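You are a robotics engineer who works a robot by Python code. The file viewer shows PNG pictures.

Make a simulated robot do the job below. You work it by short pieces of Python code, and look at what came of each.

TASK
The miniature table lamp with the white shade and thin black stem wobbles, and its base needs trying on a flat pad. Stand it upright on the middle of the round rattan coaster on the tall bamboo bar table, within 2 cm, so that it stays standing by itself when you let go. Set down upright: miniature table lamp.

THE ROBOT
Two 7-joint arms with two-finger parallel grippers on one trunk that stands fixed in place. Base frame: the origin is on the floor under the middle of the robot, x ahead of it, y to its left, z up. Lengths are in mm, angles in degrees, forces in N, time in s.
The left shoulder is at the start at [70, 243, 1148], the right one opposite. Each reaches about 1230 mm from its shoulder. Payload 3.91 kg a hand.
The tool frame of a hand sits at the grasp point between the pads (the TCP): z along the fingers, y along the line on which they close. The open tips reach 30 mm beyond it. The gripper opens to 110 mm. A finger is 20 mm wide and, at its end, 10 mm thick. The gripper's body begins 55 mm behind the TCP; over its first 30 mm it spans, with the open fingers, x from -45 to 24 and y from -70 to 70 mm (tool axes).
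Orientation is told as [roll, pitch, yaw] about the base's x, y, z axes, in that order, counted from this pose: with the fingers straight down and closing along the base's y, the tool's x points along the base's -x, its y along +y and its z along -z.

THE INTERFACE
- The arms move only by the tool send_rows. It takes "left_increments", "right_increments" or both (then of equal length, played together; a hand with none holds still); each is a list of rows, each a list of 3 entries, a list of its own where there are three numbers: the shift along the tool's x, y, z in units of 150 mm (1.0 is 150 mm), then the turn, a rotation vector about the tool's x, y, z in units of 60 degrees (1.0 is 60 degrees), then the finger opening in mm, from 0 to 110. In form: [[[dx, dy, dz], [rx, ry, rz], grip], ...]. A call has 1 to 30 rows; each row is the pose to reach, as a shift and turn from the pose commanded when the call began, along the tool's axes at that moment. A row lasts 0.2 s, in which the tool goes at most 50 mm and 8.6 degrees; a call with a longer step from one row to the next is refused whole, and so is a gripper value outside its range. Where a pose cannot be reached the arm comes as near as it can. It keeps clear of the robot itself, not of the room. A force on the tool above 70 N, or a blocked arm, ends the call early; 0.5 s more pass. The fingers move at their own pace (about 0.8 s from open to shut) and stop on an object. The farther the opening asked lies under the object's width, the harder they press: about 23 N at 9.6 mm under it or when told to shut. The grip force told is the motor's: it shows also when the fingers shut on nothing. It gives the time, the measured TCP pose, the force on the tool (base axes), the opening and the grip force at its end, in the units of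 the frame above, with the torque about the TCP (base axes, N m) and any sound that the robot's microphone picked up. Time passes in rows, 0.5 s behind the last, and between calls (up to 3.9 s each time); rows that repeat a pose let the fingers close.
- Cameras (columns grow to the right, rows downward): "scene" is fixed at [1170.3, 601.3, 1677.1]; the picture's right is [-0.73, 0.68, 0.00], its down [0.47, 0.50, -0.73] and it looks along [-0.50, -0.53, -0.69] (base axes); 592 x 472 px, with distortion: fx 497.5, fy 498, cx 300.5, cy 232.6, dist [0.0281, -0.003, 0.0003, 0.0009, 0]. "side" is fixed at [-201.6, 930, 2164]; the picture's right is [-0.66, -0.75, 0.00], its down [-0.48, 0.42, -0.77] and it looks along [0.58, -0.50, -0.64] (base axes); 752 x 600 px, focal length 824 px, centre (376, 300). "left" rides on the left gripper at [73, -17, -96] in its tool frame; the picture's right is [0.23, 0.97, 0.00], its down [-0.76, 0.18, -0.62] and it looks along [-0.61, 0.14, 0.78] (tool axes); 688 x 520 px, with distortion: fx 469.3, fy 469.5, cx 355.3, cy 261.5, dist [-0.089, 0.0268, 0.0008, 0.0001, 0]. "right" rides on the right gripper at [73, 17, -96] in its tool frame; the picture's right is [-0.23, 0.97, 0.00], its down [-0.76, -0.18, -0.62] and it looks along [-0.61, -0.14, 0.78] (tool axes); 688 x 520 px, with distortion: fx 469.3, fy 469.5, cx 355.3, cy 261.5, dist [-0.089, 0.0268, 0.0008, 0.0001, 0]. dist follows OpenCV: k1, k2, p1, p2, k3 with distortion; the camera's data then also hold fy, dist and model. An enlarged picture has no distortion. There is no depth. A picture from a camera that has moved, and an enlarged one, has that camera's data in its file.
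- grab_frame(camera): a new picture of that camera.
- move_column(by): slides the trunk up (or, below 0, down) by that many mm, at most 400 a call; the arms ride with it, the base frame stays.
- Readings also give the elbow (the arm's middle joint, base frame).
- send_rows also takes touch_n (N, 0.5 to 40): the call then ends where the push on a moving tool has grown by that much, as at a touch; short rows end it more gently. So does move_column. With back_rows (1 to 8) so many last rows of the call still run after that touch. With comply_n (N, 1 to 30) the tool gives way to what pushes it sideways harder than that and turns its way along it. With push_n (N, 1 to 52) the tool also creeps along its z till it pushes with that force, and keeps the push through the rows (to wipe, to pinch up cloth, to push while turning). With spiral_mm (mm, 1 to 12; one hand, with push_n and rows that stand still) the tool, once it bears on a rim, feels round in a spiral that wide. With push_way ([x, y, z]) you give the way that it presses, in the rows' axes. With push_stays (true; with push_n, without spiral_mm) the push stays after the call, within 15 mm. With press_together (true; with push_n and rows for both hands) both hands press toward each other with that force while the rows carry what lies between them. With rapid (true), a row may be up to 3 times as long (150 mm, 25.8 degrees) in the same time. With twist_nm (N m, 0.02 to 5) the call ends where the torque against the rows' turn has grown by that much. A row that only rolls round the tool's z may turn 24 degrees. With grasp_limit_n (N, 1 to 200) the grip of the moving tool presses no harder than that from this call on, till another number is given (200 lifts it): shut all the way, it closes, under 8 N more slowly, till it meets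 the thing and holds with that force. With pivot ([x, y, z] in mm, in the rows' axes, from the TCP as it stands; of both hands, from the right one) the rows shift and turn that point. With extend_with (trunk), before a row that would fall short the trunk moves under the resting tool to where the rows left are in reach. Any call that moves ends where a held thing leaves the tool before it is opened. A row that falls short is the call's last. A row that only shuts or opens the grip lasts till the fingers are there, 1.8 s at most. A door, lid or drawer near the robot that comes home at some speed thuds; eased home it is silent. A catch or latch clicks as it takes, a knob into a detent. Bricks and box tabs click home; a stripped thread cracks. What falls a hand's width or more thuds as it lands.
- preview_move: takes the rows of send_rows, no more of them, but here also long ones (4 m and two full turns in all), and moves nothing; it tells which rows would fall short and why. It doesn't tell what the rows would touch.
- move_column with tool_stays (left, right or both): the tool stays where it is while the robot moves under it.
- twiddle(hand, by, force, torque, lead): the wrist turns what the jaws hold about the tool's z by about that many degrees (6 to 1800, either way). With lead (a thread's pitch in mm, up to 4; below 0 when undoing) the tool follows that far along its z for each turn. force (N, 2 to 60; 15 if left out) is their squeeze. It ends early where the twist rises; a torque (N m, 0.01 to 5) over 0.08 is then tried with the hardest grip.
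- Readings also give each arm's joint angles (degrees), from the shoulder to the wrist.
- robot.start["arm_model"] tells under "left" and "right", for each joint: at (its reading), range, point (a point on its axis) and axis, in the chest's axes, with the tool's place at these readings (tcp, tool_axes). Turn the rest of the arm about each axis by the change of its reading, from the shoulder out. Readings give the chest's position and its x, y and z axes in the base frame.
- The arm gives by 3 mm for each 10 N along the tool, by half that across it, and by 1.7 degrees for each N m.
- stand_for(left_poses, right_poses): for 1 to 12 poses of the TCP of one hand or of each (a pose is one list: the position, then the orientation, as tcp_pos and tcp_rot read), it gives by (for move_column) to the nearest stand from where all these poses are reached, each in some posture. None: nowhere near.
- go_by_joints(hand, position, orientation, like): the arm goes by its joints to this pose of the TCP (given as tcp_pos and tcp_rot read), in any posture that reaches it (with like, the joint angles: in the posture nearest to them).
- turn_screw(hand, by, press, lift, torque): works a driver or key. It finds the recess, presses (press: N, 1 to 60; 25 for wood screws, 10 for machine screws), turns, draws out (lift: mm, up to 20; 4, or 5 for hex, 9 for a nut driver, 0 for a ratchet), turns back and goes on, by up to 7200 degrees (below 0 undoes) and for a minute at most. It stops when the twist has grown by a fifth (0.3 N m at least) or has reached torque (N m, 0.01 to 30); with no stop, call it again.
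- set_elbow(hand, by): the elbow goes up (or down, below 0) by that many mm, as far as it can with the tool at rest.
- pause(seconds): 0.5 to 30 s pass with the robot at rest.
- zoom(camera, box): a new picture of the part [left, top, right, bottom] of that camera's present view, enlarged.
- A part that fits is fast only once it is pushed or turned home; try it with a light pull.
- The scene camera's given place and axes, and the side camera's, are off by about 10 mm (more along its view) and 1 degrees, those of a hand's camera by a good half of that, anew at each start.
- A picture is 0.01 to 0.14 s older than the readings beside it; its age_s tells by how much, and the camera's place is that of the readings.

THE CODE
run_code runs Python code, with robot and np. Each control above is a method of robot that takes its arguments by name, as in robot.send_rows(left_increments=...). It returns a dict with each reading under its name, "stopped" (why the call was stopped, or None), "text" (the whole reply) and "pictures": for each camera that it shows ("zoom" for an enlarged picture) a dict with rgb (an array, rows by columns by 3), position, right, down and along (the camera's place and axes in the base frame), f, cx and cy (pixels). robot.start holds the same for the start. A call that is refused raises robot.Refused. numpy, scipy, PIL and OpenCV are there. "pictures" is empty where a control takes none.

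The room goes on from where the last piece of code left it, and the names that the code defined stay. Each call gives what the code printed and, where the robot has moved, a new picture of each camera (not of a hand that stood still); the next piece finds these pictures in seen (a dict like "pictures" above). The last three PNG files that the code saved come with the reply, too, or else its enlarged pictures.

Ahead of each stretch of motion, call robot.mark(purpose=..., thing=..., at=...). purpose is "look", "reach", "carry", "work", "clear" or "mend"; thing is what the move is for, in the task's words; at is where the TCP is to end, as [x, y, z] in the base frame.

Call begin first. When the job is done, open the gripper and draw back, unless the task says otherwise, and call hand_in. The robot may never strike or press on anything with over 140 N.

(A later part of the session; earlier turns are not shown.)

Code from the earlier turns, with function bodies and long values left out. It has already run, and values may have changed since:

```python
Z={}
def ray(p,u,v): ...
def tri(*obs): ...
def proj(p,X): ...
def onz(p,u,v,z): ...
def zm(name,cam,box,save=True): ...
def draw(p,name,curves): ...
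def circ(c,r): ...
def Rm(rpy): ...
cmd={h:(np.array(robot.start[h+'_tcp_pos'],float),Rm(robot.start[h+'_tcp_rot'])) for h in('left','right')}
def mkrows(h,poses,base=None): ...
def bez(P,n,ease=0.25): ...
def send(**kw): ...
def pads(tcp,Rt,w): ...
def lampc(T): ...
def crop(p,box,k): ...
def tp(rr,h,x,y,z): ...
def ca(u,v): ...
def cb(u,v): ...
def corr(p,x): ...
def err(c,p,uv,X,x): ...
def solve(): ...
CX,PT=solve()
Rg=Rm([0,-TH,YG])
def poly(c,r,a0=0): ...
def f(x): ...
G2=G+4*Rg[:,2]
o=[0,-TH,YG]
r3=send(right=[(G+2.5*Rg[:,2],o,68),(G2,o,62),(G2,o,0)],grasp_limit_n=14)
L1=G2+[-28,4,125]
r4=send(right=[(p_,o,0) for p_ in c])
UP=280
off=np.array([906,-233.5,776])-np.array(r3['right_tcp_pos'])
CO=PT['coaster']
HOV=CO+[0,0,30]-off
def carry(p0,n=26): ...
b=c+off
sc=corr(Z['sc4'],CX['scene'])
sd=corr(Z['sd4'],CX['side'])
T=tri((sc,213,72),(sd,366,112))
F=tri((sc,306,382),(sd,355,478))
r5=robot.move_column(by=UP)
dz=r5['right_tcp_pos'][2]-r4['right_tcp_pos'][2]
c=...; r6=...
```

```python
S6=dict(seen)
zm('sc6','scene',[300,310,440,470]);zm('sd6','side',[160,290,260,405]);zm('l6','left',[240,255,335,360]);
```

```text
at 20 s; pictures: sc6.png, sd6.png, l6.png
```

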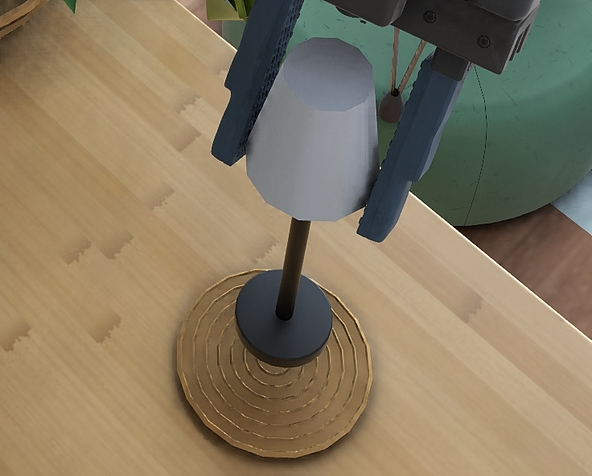

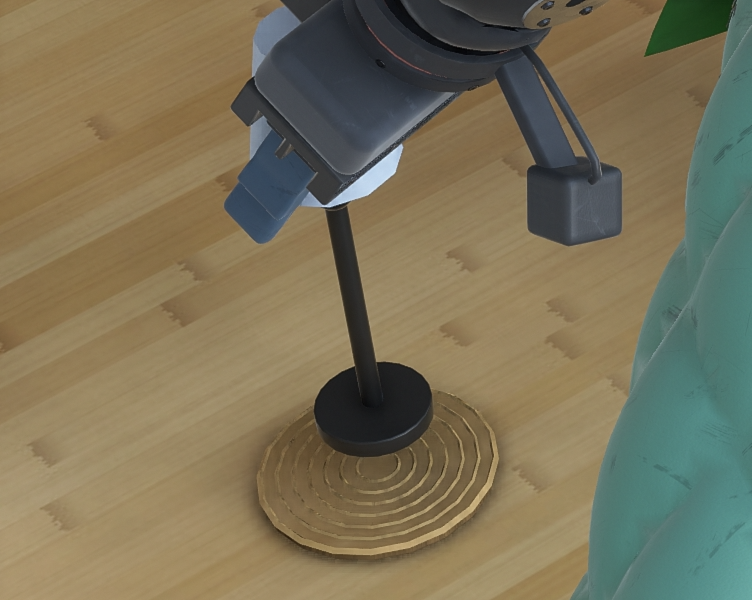

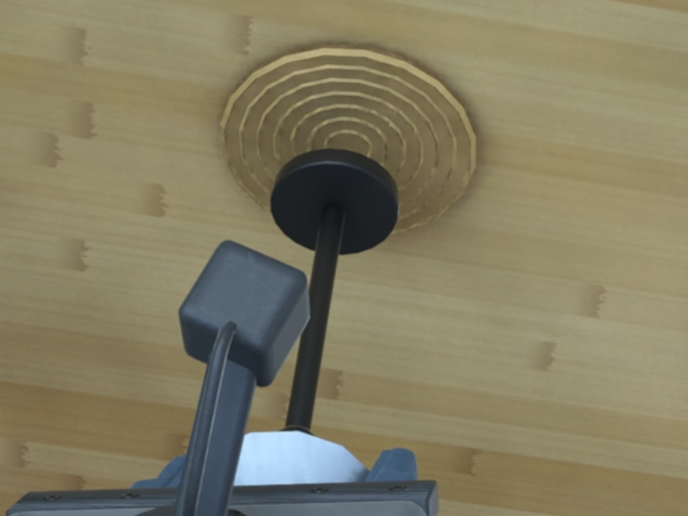

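```python
sc=corr(Z['sc6'],CX['scene']);sd=corr(Z['sd6'],CX['side']);lc=corr(Z['l6'],CX['left'])
F=tri((sc,284,314),(sd,373,403),(lc,334,207));Cc=tri((corr(Z['sc_co'],CX['scene']),284,245),(corr(Z['sd_co'],CX['side']),378,295),(lc,348,146))
print(F,Cc,F[0]-Cc[0])
print(tri((sc,284,314),(sd,373,403)),tri((corr(Z['sc_co'],CX['scene']),284,245),(corr(Z['sd_co'],CX['side']),378,295)))
N=[]
for p,a,b in((sc,(284,314),(328,74)),(sd,(373,403),(337,212)),(lc,(334,207),(298.5,425))):
    n_=np.cross(ray(p,*a)[1],ray(p,*b)[1]);N.append(n_/np.linalg.norm(n_))
N=np.array(N);print('lean seen per camera',np.degrees(np.arcsin(N[:,2])))
d=np.linalg.svd(N)[2][-1];d*=np.sign(d[2]);print('axis lean x,y',np.degrees(d[:2]))
print('top',onz(sc,328,74,F[0][2]+180))
tcp=np.array(r6['right_tcp_pos']);Rt=Rm(r6['right_tcp_rot'])
draw(sc,'o1',pads(tcp,Rt,26.3)+lampc(F[0]+[0,0,182]));draw(sd,'o2',pads(tcp,Rt,26.3)+lampc(F[0]+[0,0,182]))
```

```text
(array([ 875.1,  419.1, 1034.9]), [0.3, 0.9, 0.6]) (array([ 878.5,  420.3, 1000.1]), [0.2, 0.7, 0.6]) [-3.4 -1.2 34.9]
(array([ 875. ,  418.7, 1034.3]), [0.5, 0.5]) (array([878.4, 419.9, 999.5]), [0.3, 0.3])
lean seen per camera [ 0.  -0.1  0.3]
axis lean x,y [-0.1  0. ]
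top [ 874.6  418.7 1214.9]
at 20 s; pictures: o1.png, o2.png
```

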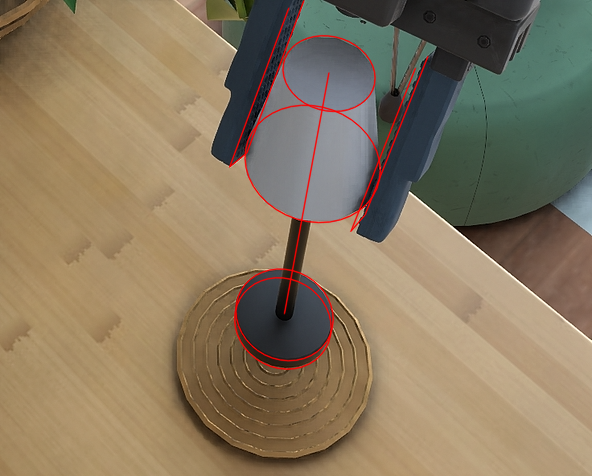

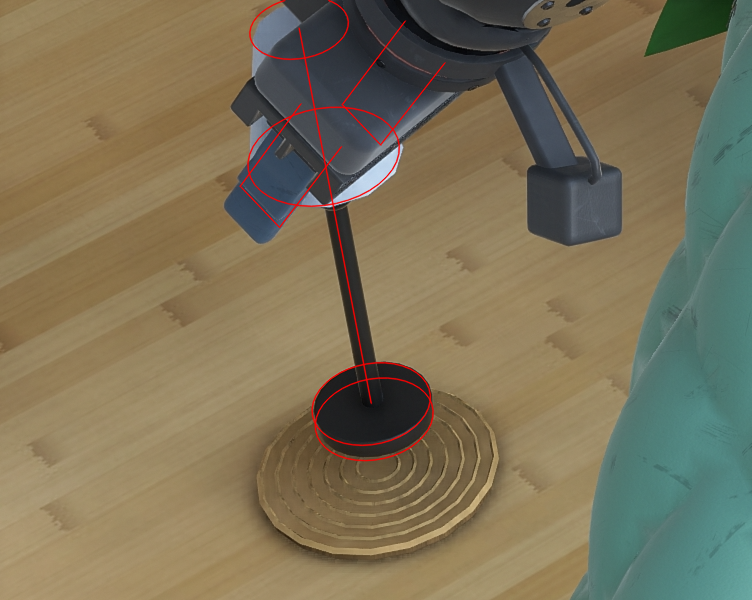

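```python
p0=cmd['right'][0].copy()
dzs=[4,9,14,18.5,22,24.5,26,27.2,28.4,29.6,30.8,32,33]
rp=[(p0+np.r_[np.array([3.4,1.2])*min(1,d/18),-d],o,0) for d in dzs]
robot.mark(purpose='carry',thing='miniature table lamp',at=(p0+[3.4,1.2,-28]).tolist())
r7=send(right=rp,touch_n=2.5)
zm('sc7','scene',[300,320,440,472]);zm('sd7','side',[160,290,260,405]);zm('l7','left',[240,255,335,360]);
```

```text
clock: 22.8
left_tcp_pos: [397.6, 430.6, 1511.8]
left_tcp_rot: [-0.1, 0.1, 0.2]
left_wrist_force: [-0.3, -0.8, -0.2]
left_wrist_torque: [0.0, 0.02, 0.0]
left_gripper_width: 110.0
left_grip_force: 0.1
left_joint angles: [10.2, 98.8, 29.1, 135.6, 125.6, -109.4, 53.4]
left_elbow: [83.0, 773.9, 1522.0]
right_tcp_pos: [872.6, 419.6, 1144.8]
right_tcp_rot: [0.1, -35.1, 14.9]
right_wrist_force: [1.3, 0.1, -0.2]
right_wrist_torque: [0.03, 0.05, -0.01]
right_gripper_width: 52.6
right_grip_force: 12.8
right_joint angles: [86.1, -12.9, -97.6, 61.2, -123.2, 66.0, -111.0]
right_elbow: [588.2, -84.3, 1377.1]
right joints allow a turn about the tool's z of: [300.0, -60.0]
trunk travel left (down, up): [-862.0, 78.0]
chest position: [11.1, 10.0, 1416.7]
chest axes: [[1.0, 0.0, -0.0078], [0.0, 1.0, -0.0063], [0.0078, 0.0063, 0.9999]]
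stopped in row 11 (right hand): the force on the tool changed by as much as was asked; the commanded pose now lies on the row's line, as far along as the tool got
at 23 s; pictures: scene, right, side, sc7.png, sd7.png, l7.png
```

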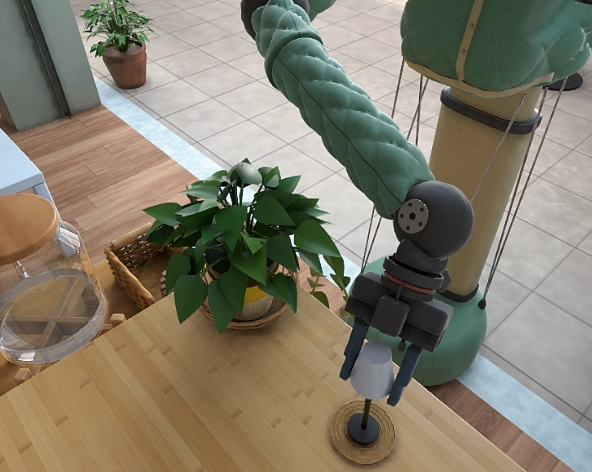

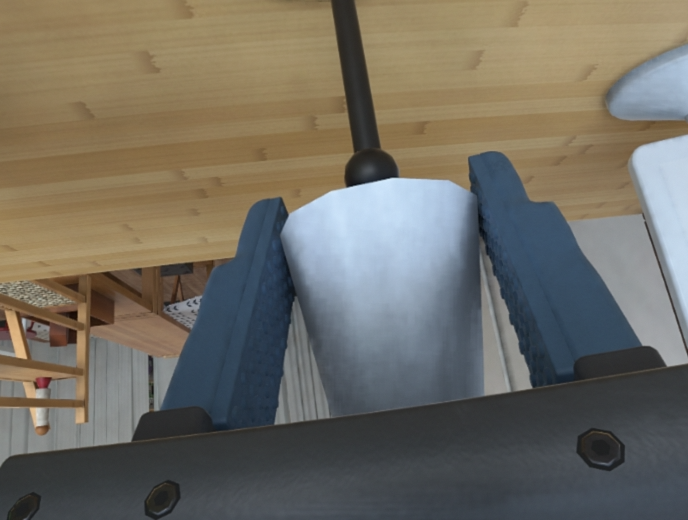

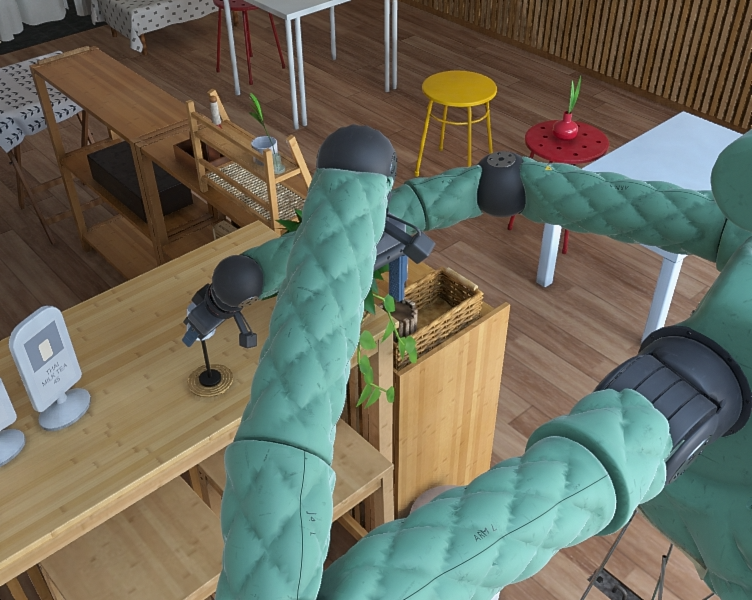

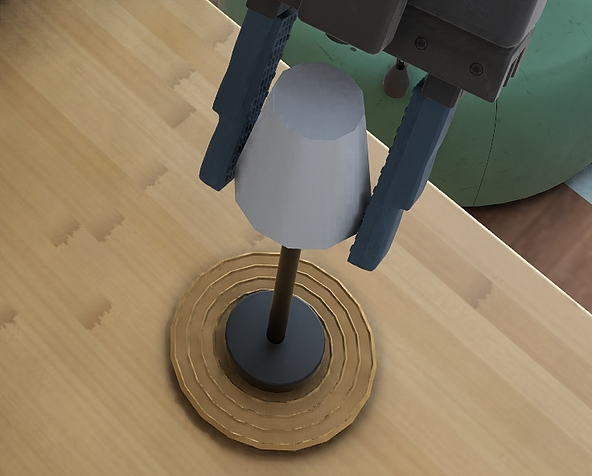

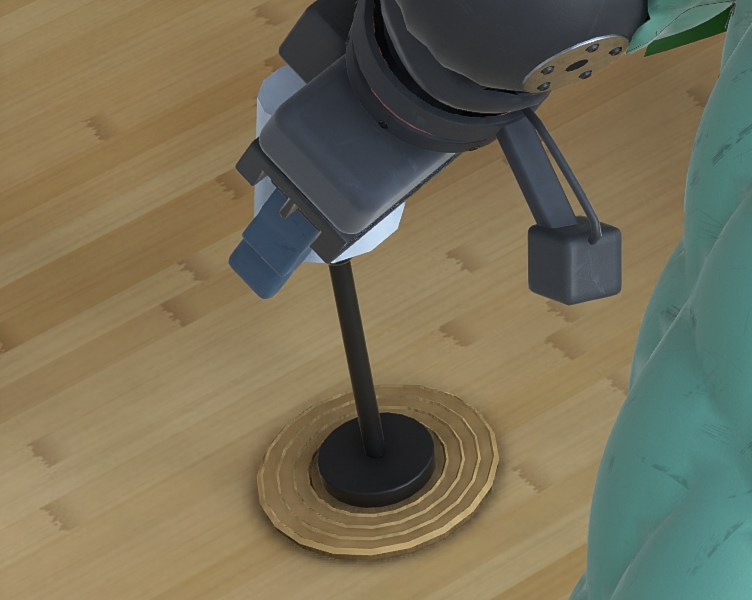

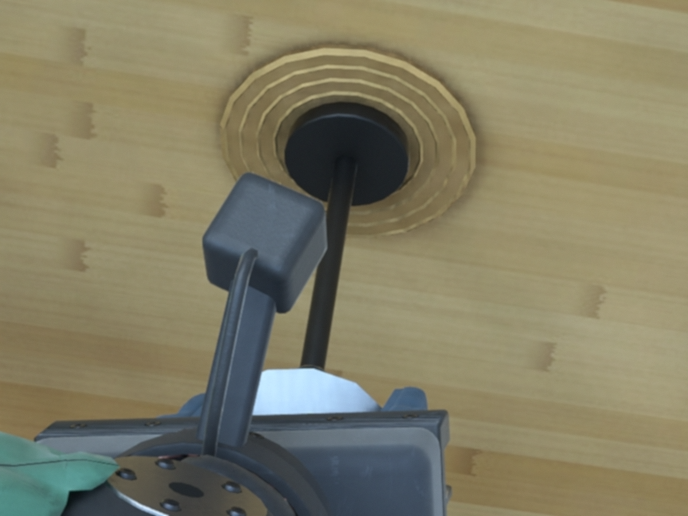

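```python
sc=corr(Z['sc7'],CX['scene']);sd=corr(Z['sd7'],CX['side']);lc=corr(Z['l7'],CX['left'])
F7=tri((sc,275,337),(sd,375.5,453),(lc,346,160));print(F7,F7[0]-Cc[0])
if F7[0][2]-Cc[0][2]<9:
    robot.mark(purpose='clear',thing='miniature table lamp',at=(cmd['right'][0]-150*Rg[:,2]).tolist())
    r8=robot.send_rows(right_increments=[[[0,0,0],[0,0,0],g] for g in (58,80)]);print(r8['text'])
    zm('sc8','scene',[300,320,440,472])
```

```text
(array([ 878.4,  420.4, 1007.1]), [0.3, 0.9, 0.7]) [-0.1  0.1  7.1]
clock: 24.0
left_tcp_pos: [397.5, 430.5, 1511.8]
left_tcp_rot: [-0.1, 0.1, 0.2]
left_wrist_force: [0.1, 0.1, 0.3]
left_mean force: [0.05, -0.15, -0.21]
left_wrist_torque: [0.0, -0.02, 0.0]
left_gripper_width: 110.0
left_grip_force: 0.1
left_joint angles: [10.3, 98.8, 29.1, 135.6, 125.6, -109.4, 53.4]
left_elbow: [83.0, 773.9, 1522.0]
right_tcp_pos: [872.9, 419.5, 1144.7]
right_tcp_rot: [0.1, -34.9, 14.8]
right_wrist_force: [0.9, 0.3, 0.3]
right_mean force: [-0.35, 0.09, 0.32]
right_wrist_torque: [0.01, -0.05, -0.01]
right_gripper_width: 79.8
right_grip_force: 0.0
right_joint angles: [86.1, -13.0, -97.6, 61.1, -123.1, 66.1, -111.2]
right_elbow: [588.2, -84.3, 1377.1]
right joints allow a turn about the tool's z of: [300.0, -60.0]
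trunk travel left (down, up): [-862.0, 78.0]
chest position: [11.2, 9.9, 1416.7]
chest axes: [[1.0, -0.0001, -0.0078], [0.0, 1.0, -0.0063], [0.0078, 0.0063, 0.9999]]
at 24 s; pictures: scene, right, side, sc8.png
```

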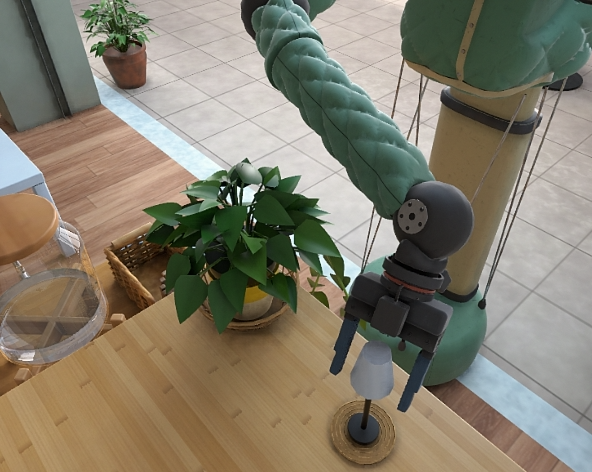

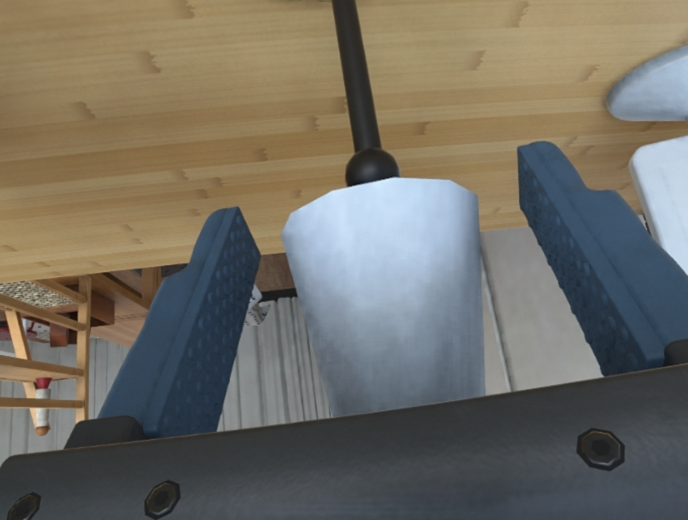

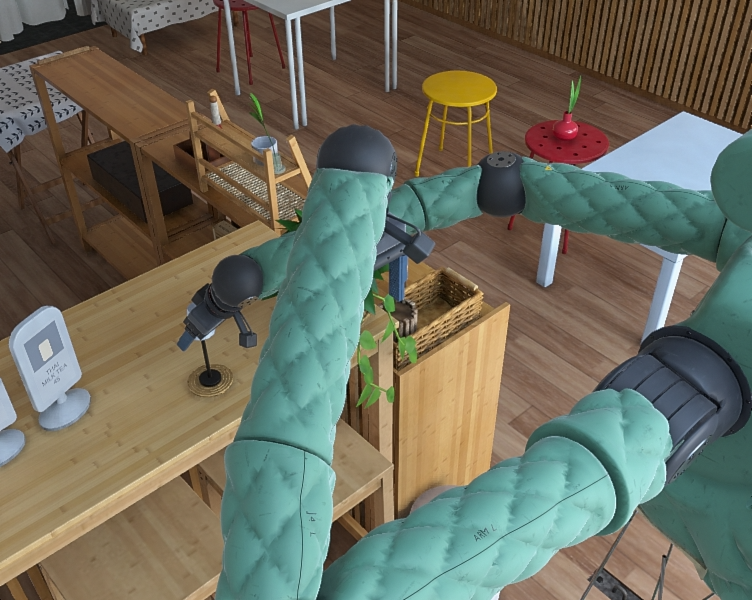

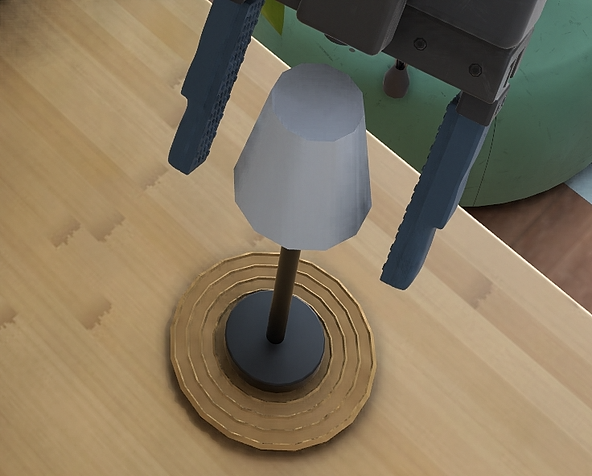

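```python
D=190
_,s=bez([[0,0,0],[0,0,1]],8,ease=(0.4,0.3))
robot.mark(purpose='clear',thing='miniature table lamp',at=(cmd['right'][0]-D*Rg[:,2]).tolist())
r9=robot.send_rows(right_increments=[[[0,0,float(-D*k/150)],[0,0,0],float(80+30*min(1,2*k+.1))] for k in s]);print(r9['text'])
zm('sc9','scene',[300,320,440,472]);zm('sd9','side',[160,290,260,405]);zm('sd9b','side',[380,235,500,355]);
```

```text
clock: 26.1
left_tcp_pos: [397.6, 430.6, 1511.8]
left_tcp_rot: [-0.1, 0.1, 0.2]
left_wrist_force: [0.2, -0.7, -0.4]
left_wrist_torque: [-0.02, -0.02, -0.01]
left_gripper_width: 110.0
left_grip_force: 0.0
left_joint angles: [10.2, 98.6, 29.0, 135.6, 125.4, -109.4, 53.4]
left_elbow: [83.0, 774.0, 1521.4]
right_tcp_pos: [767.8, 387.6, 1301.2]
right_tcp_rot: [0.0, -34.9, 15.2]
right_wrist_force: [-0.6, 0.2, -0.5]
right_wrist_torque: [-0.01, -0.01, 0.02]
right_gripper_width: 109.9
right_grip_force: 0.0
right_joint angles: [95.8, -6.3, -91.5, 82.5, -118.4, 79.4, -102.7]
right_elbow: [602.0, -150.2, 1470.1]
right joints allow a turn about the tool's z of: [300.0, -70.0]
trunk travel left (down, up): [-862.0, 78.0]
chest position: [10.8, 8.4, 1416.5]
chest axes: [[1.0, 0.0, -0.0074], [0.0, 1.0, -0.0059], [0.0074, 0.0059, 1.0]]
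at 26 s; pictures: scene, right, side, sc9.png, sd9.png, sd9b.png
```

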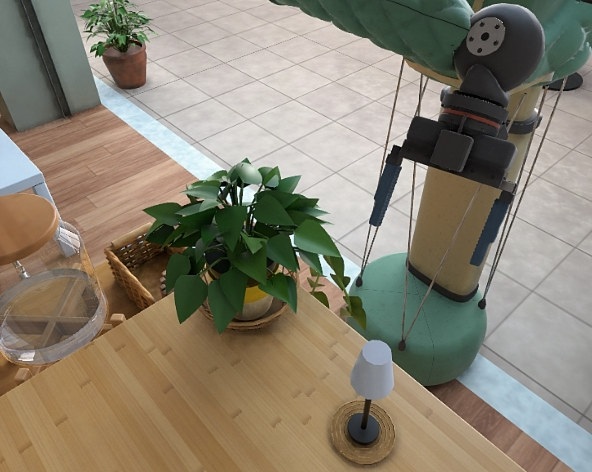

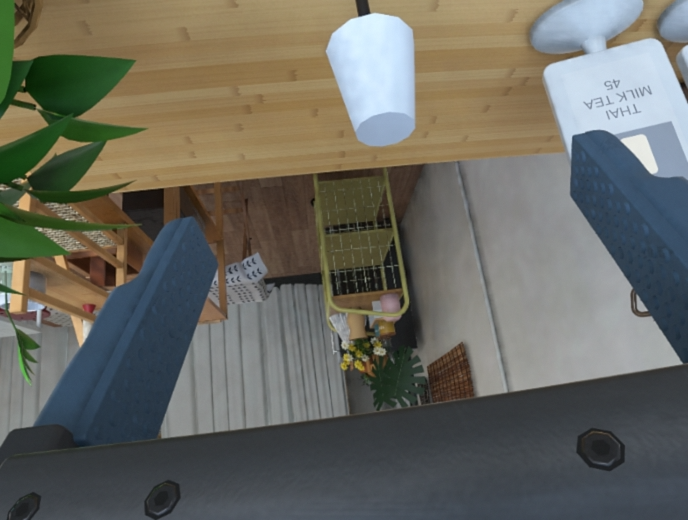

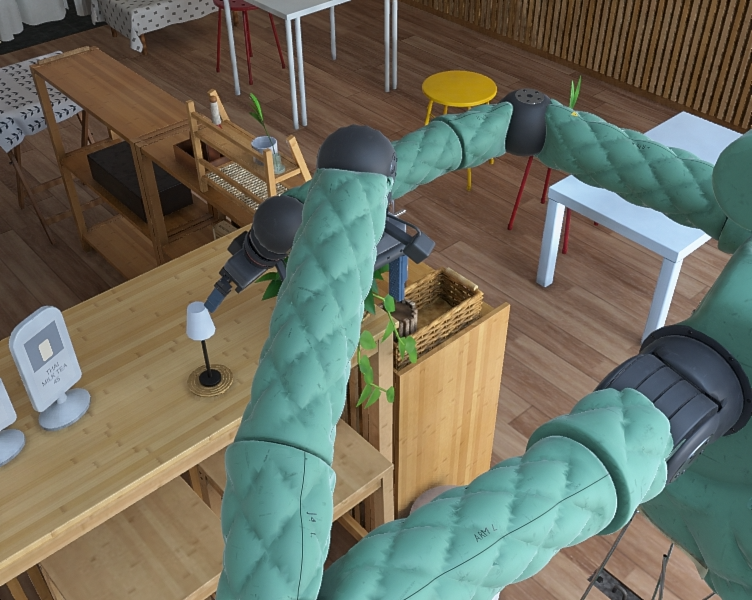

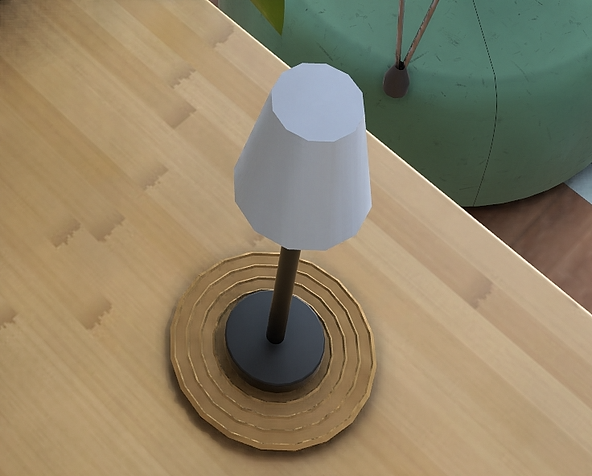

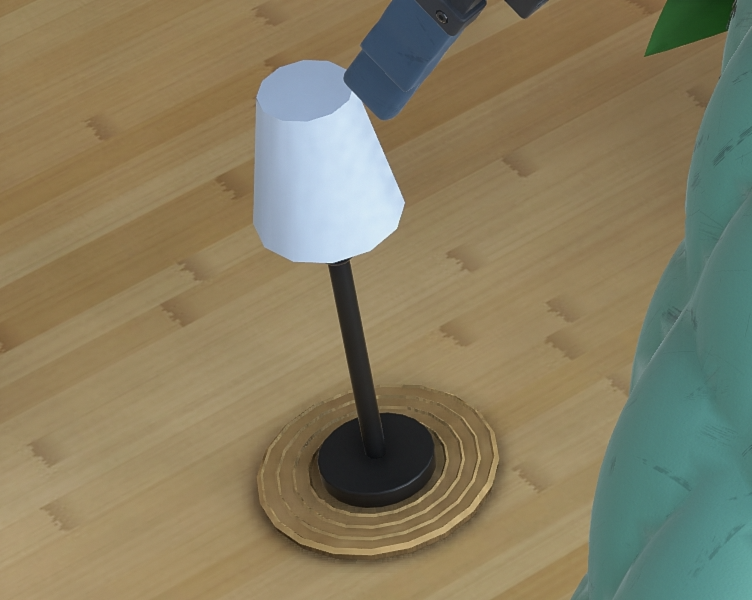

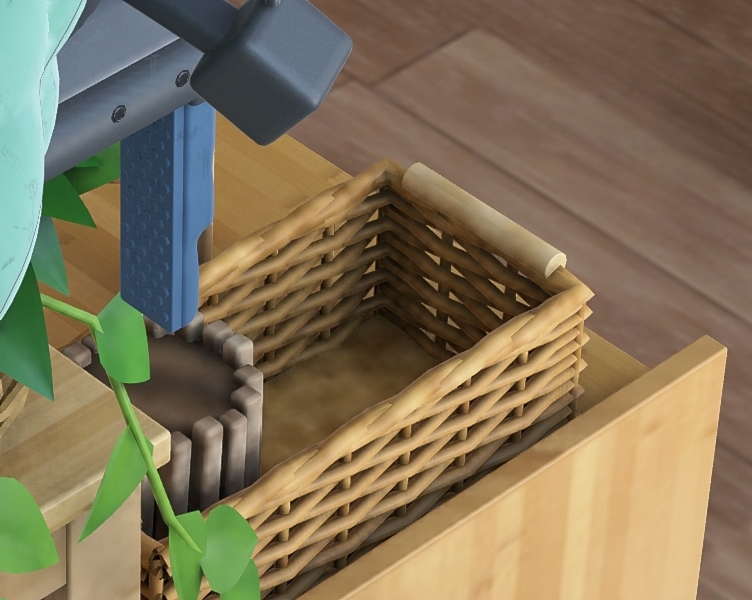

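```python
sc=corr(Z['sc9'],CX['scene']);sd=corr(Z['sd9'],CX['side'])
F9=tri((sc,275,337),(sd,375.5,453))[0];T9=tri((sc,317.5,101.5),(sd,305,91))[0]
print('offset from coaster middle',F9-Cc[0],'lean deg',np.degrees(np.arctan2(np.hypot(*(T9-F9)[:2]),(T9-F9)[2])))
```

```text
offset from coaster middle [-0.3 -0.3  6.3] lean deg 0.03719612506106002
at 26 s; pictures: none, as the robot has not moved
```

Request:
hand_in()

```text
Handed in.
```

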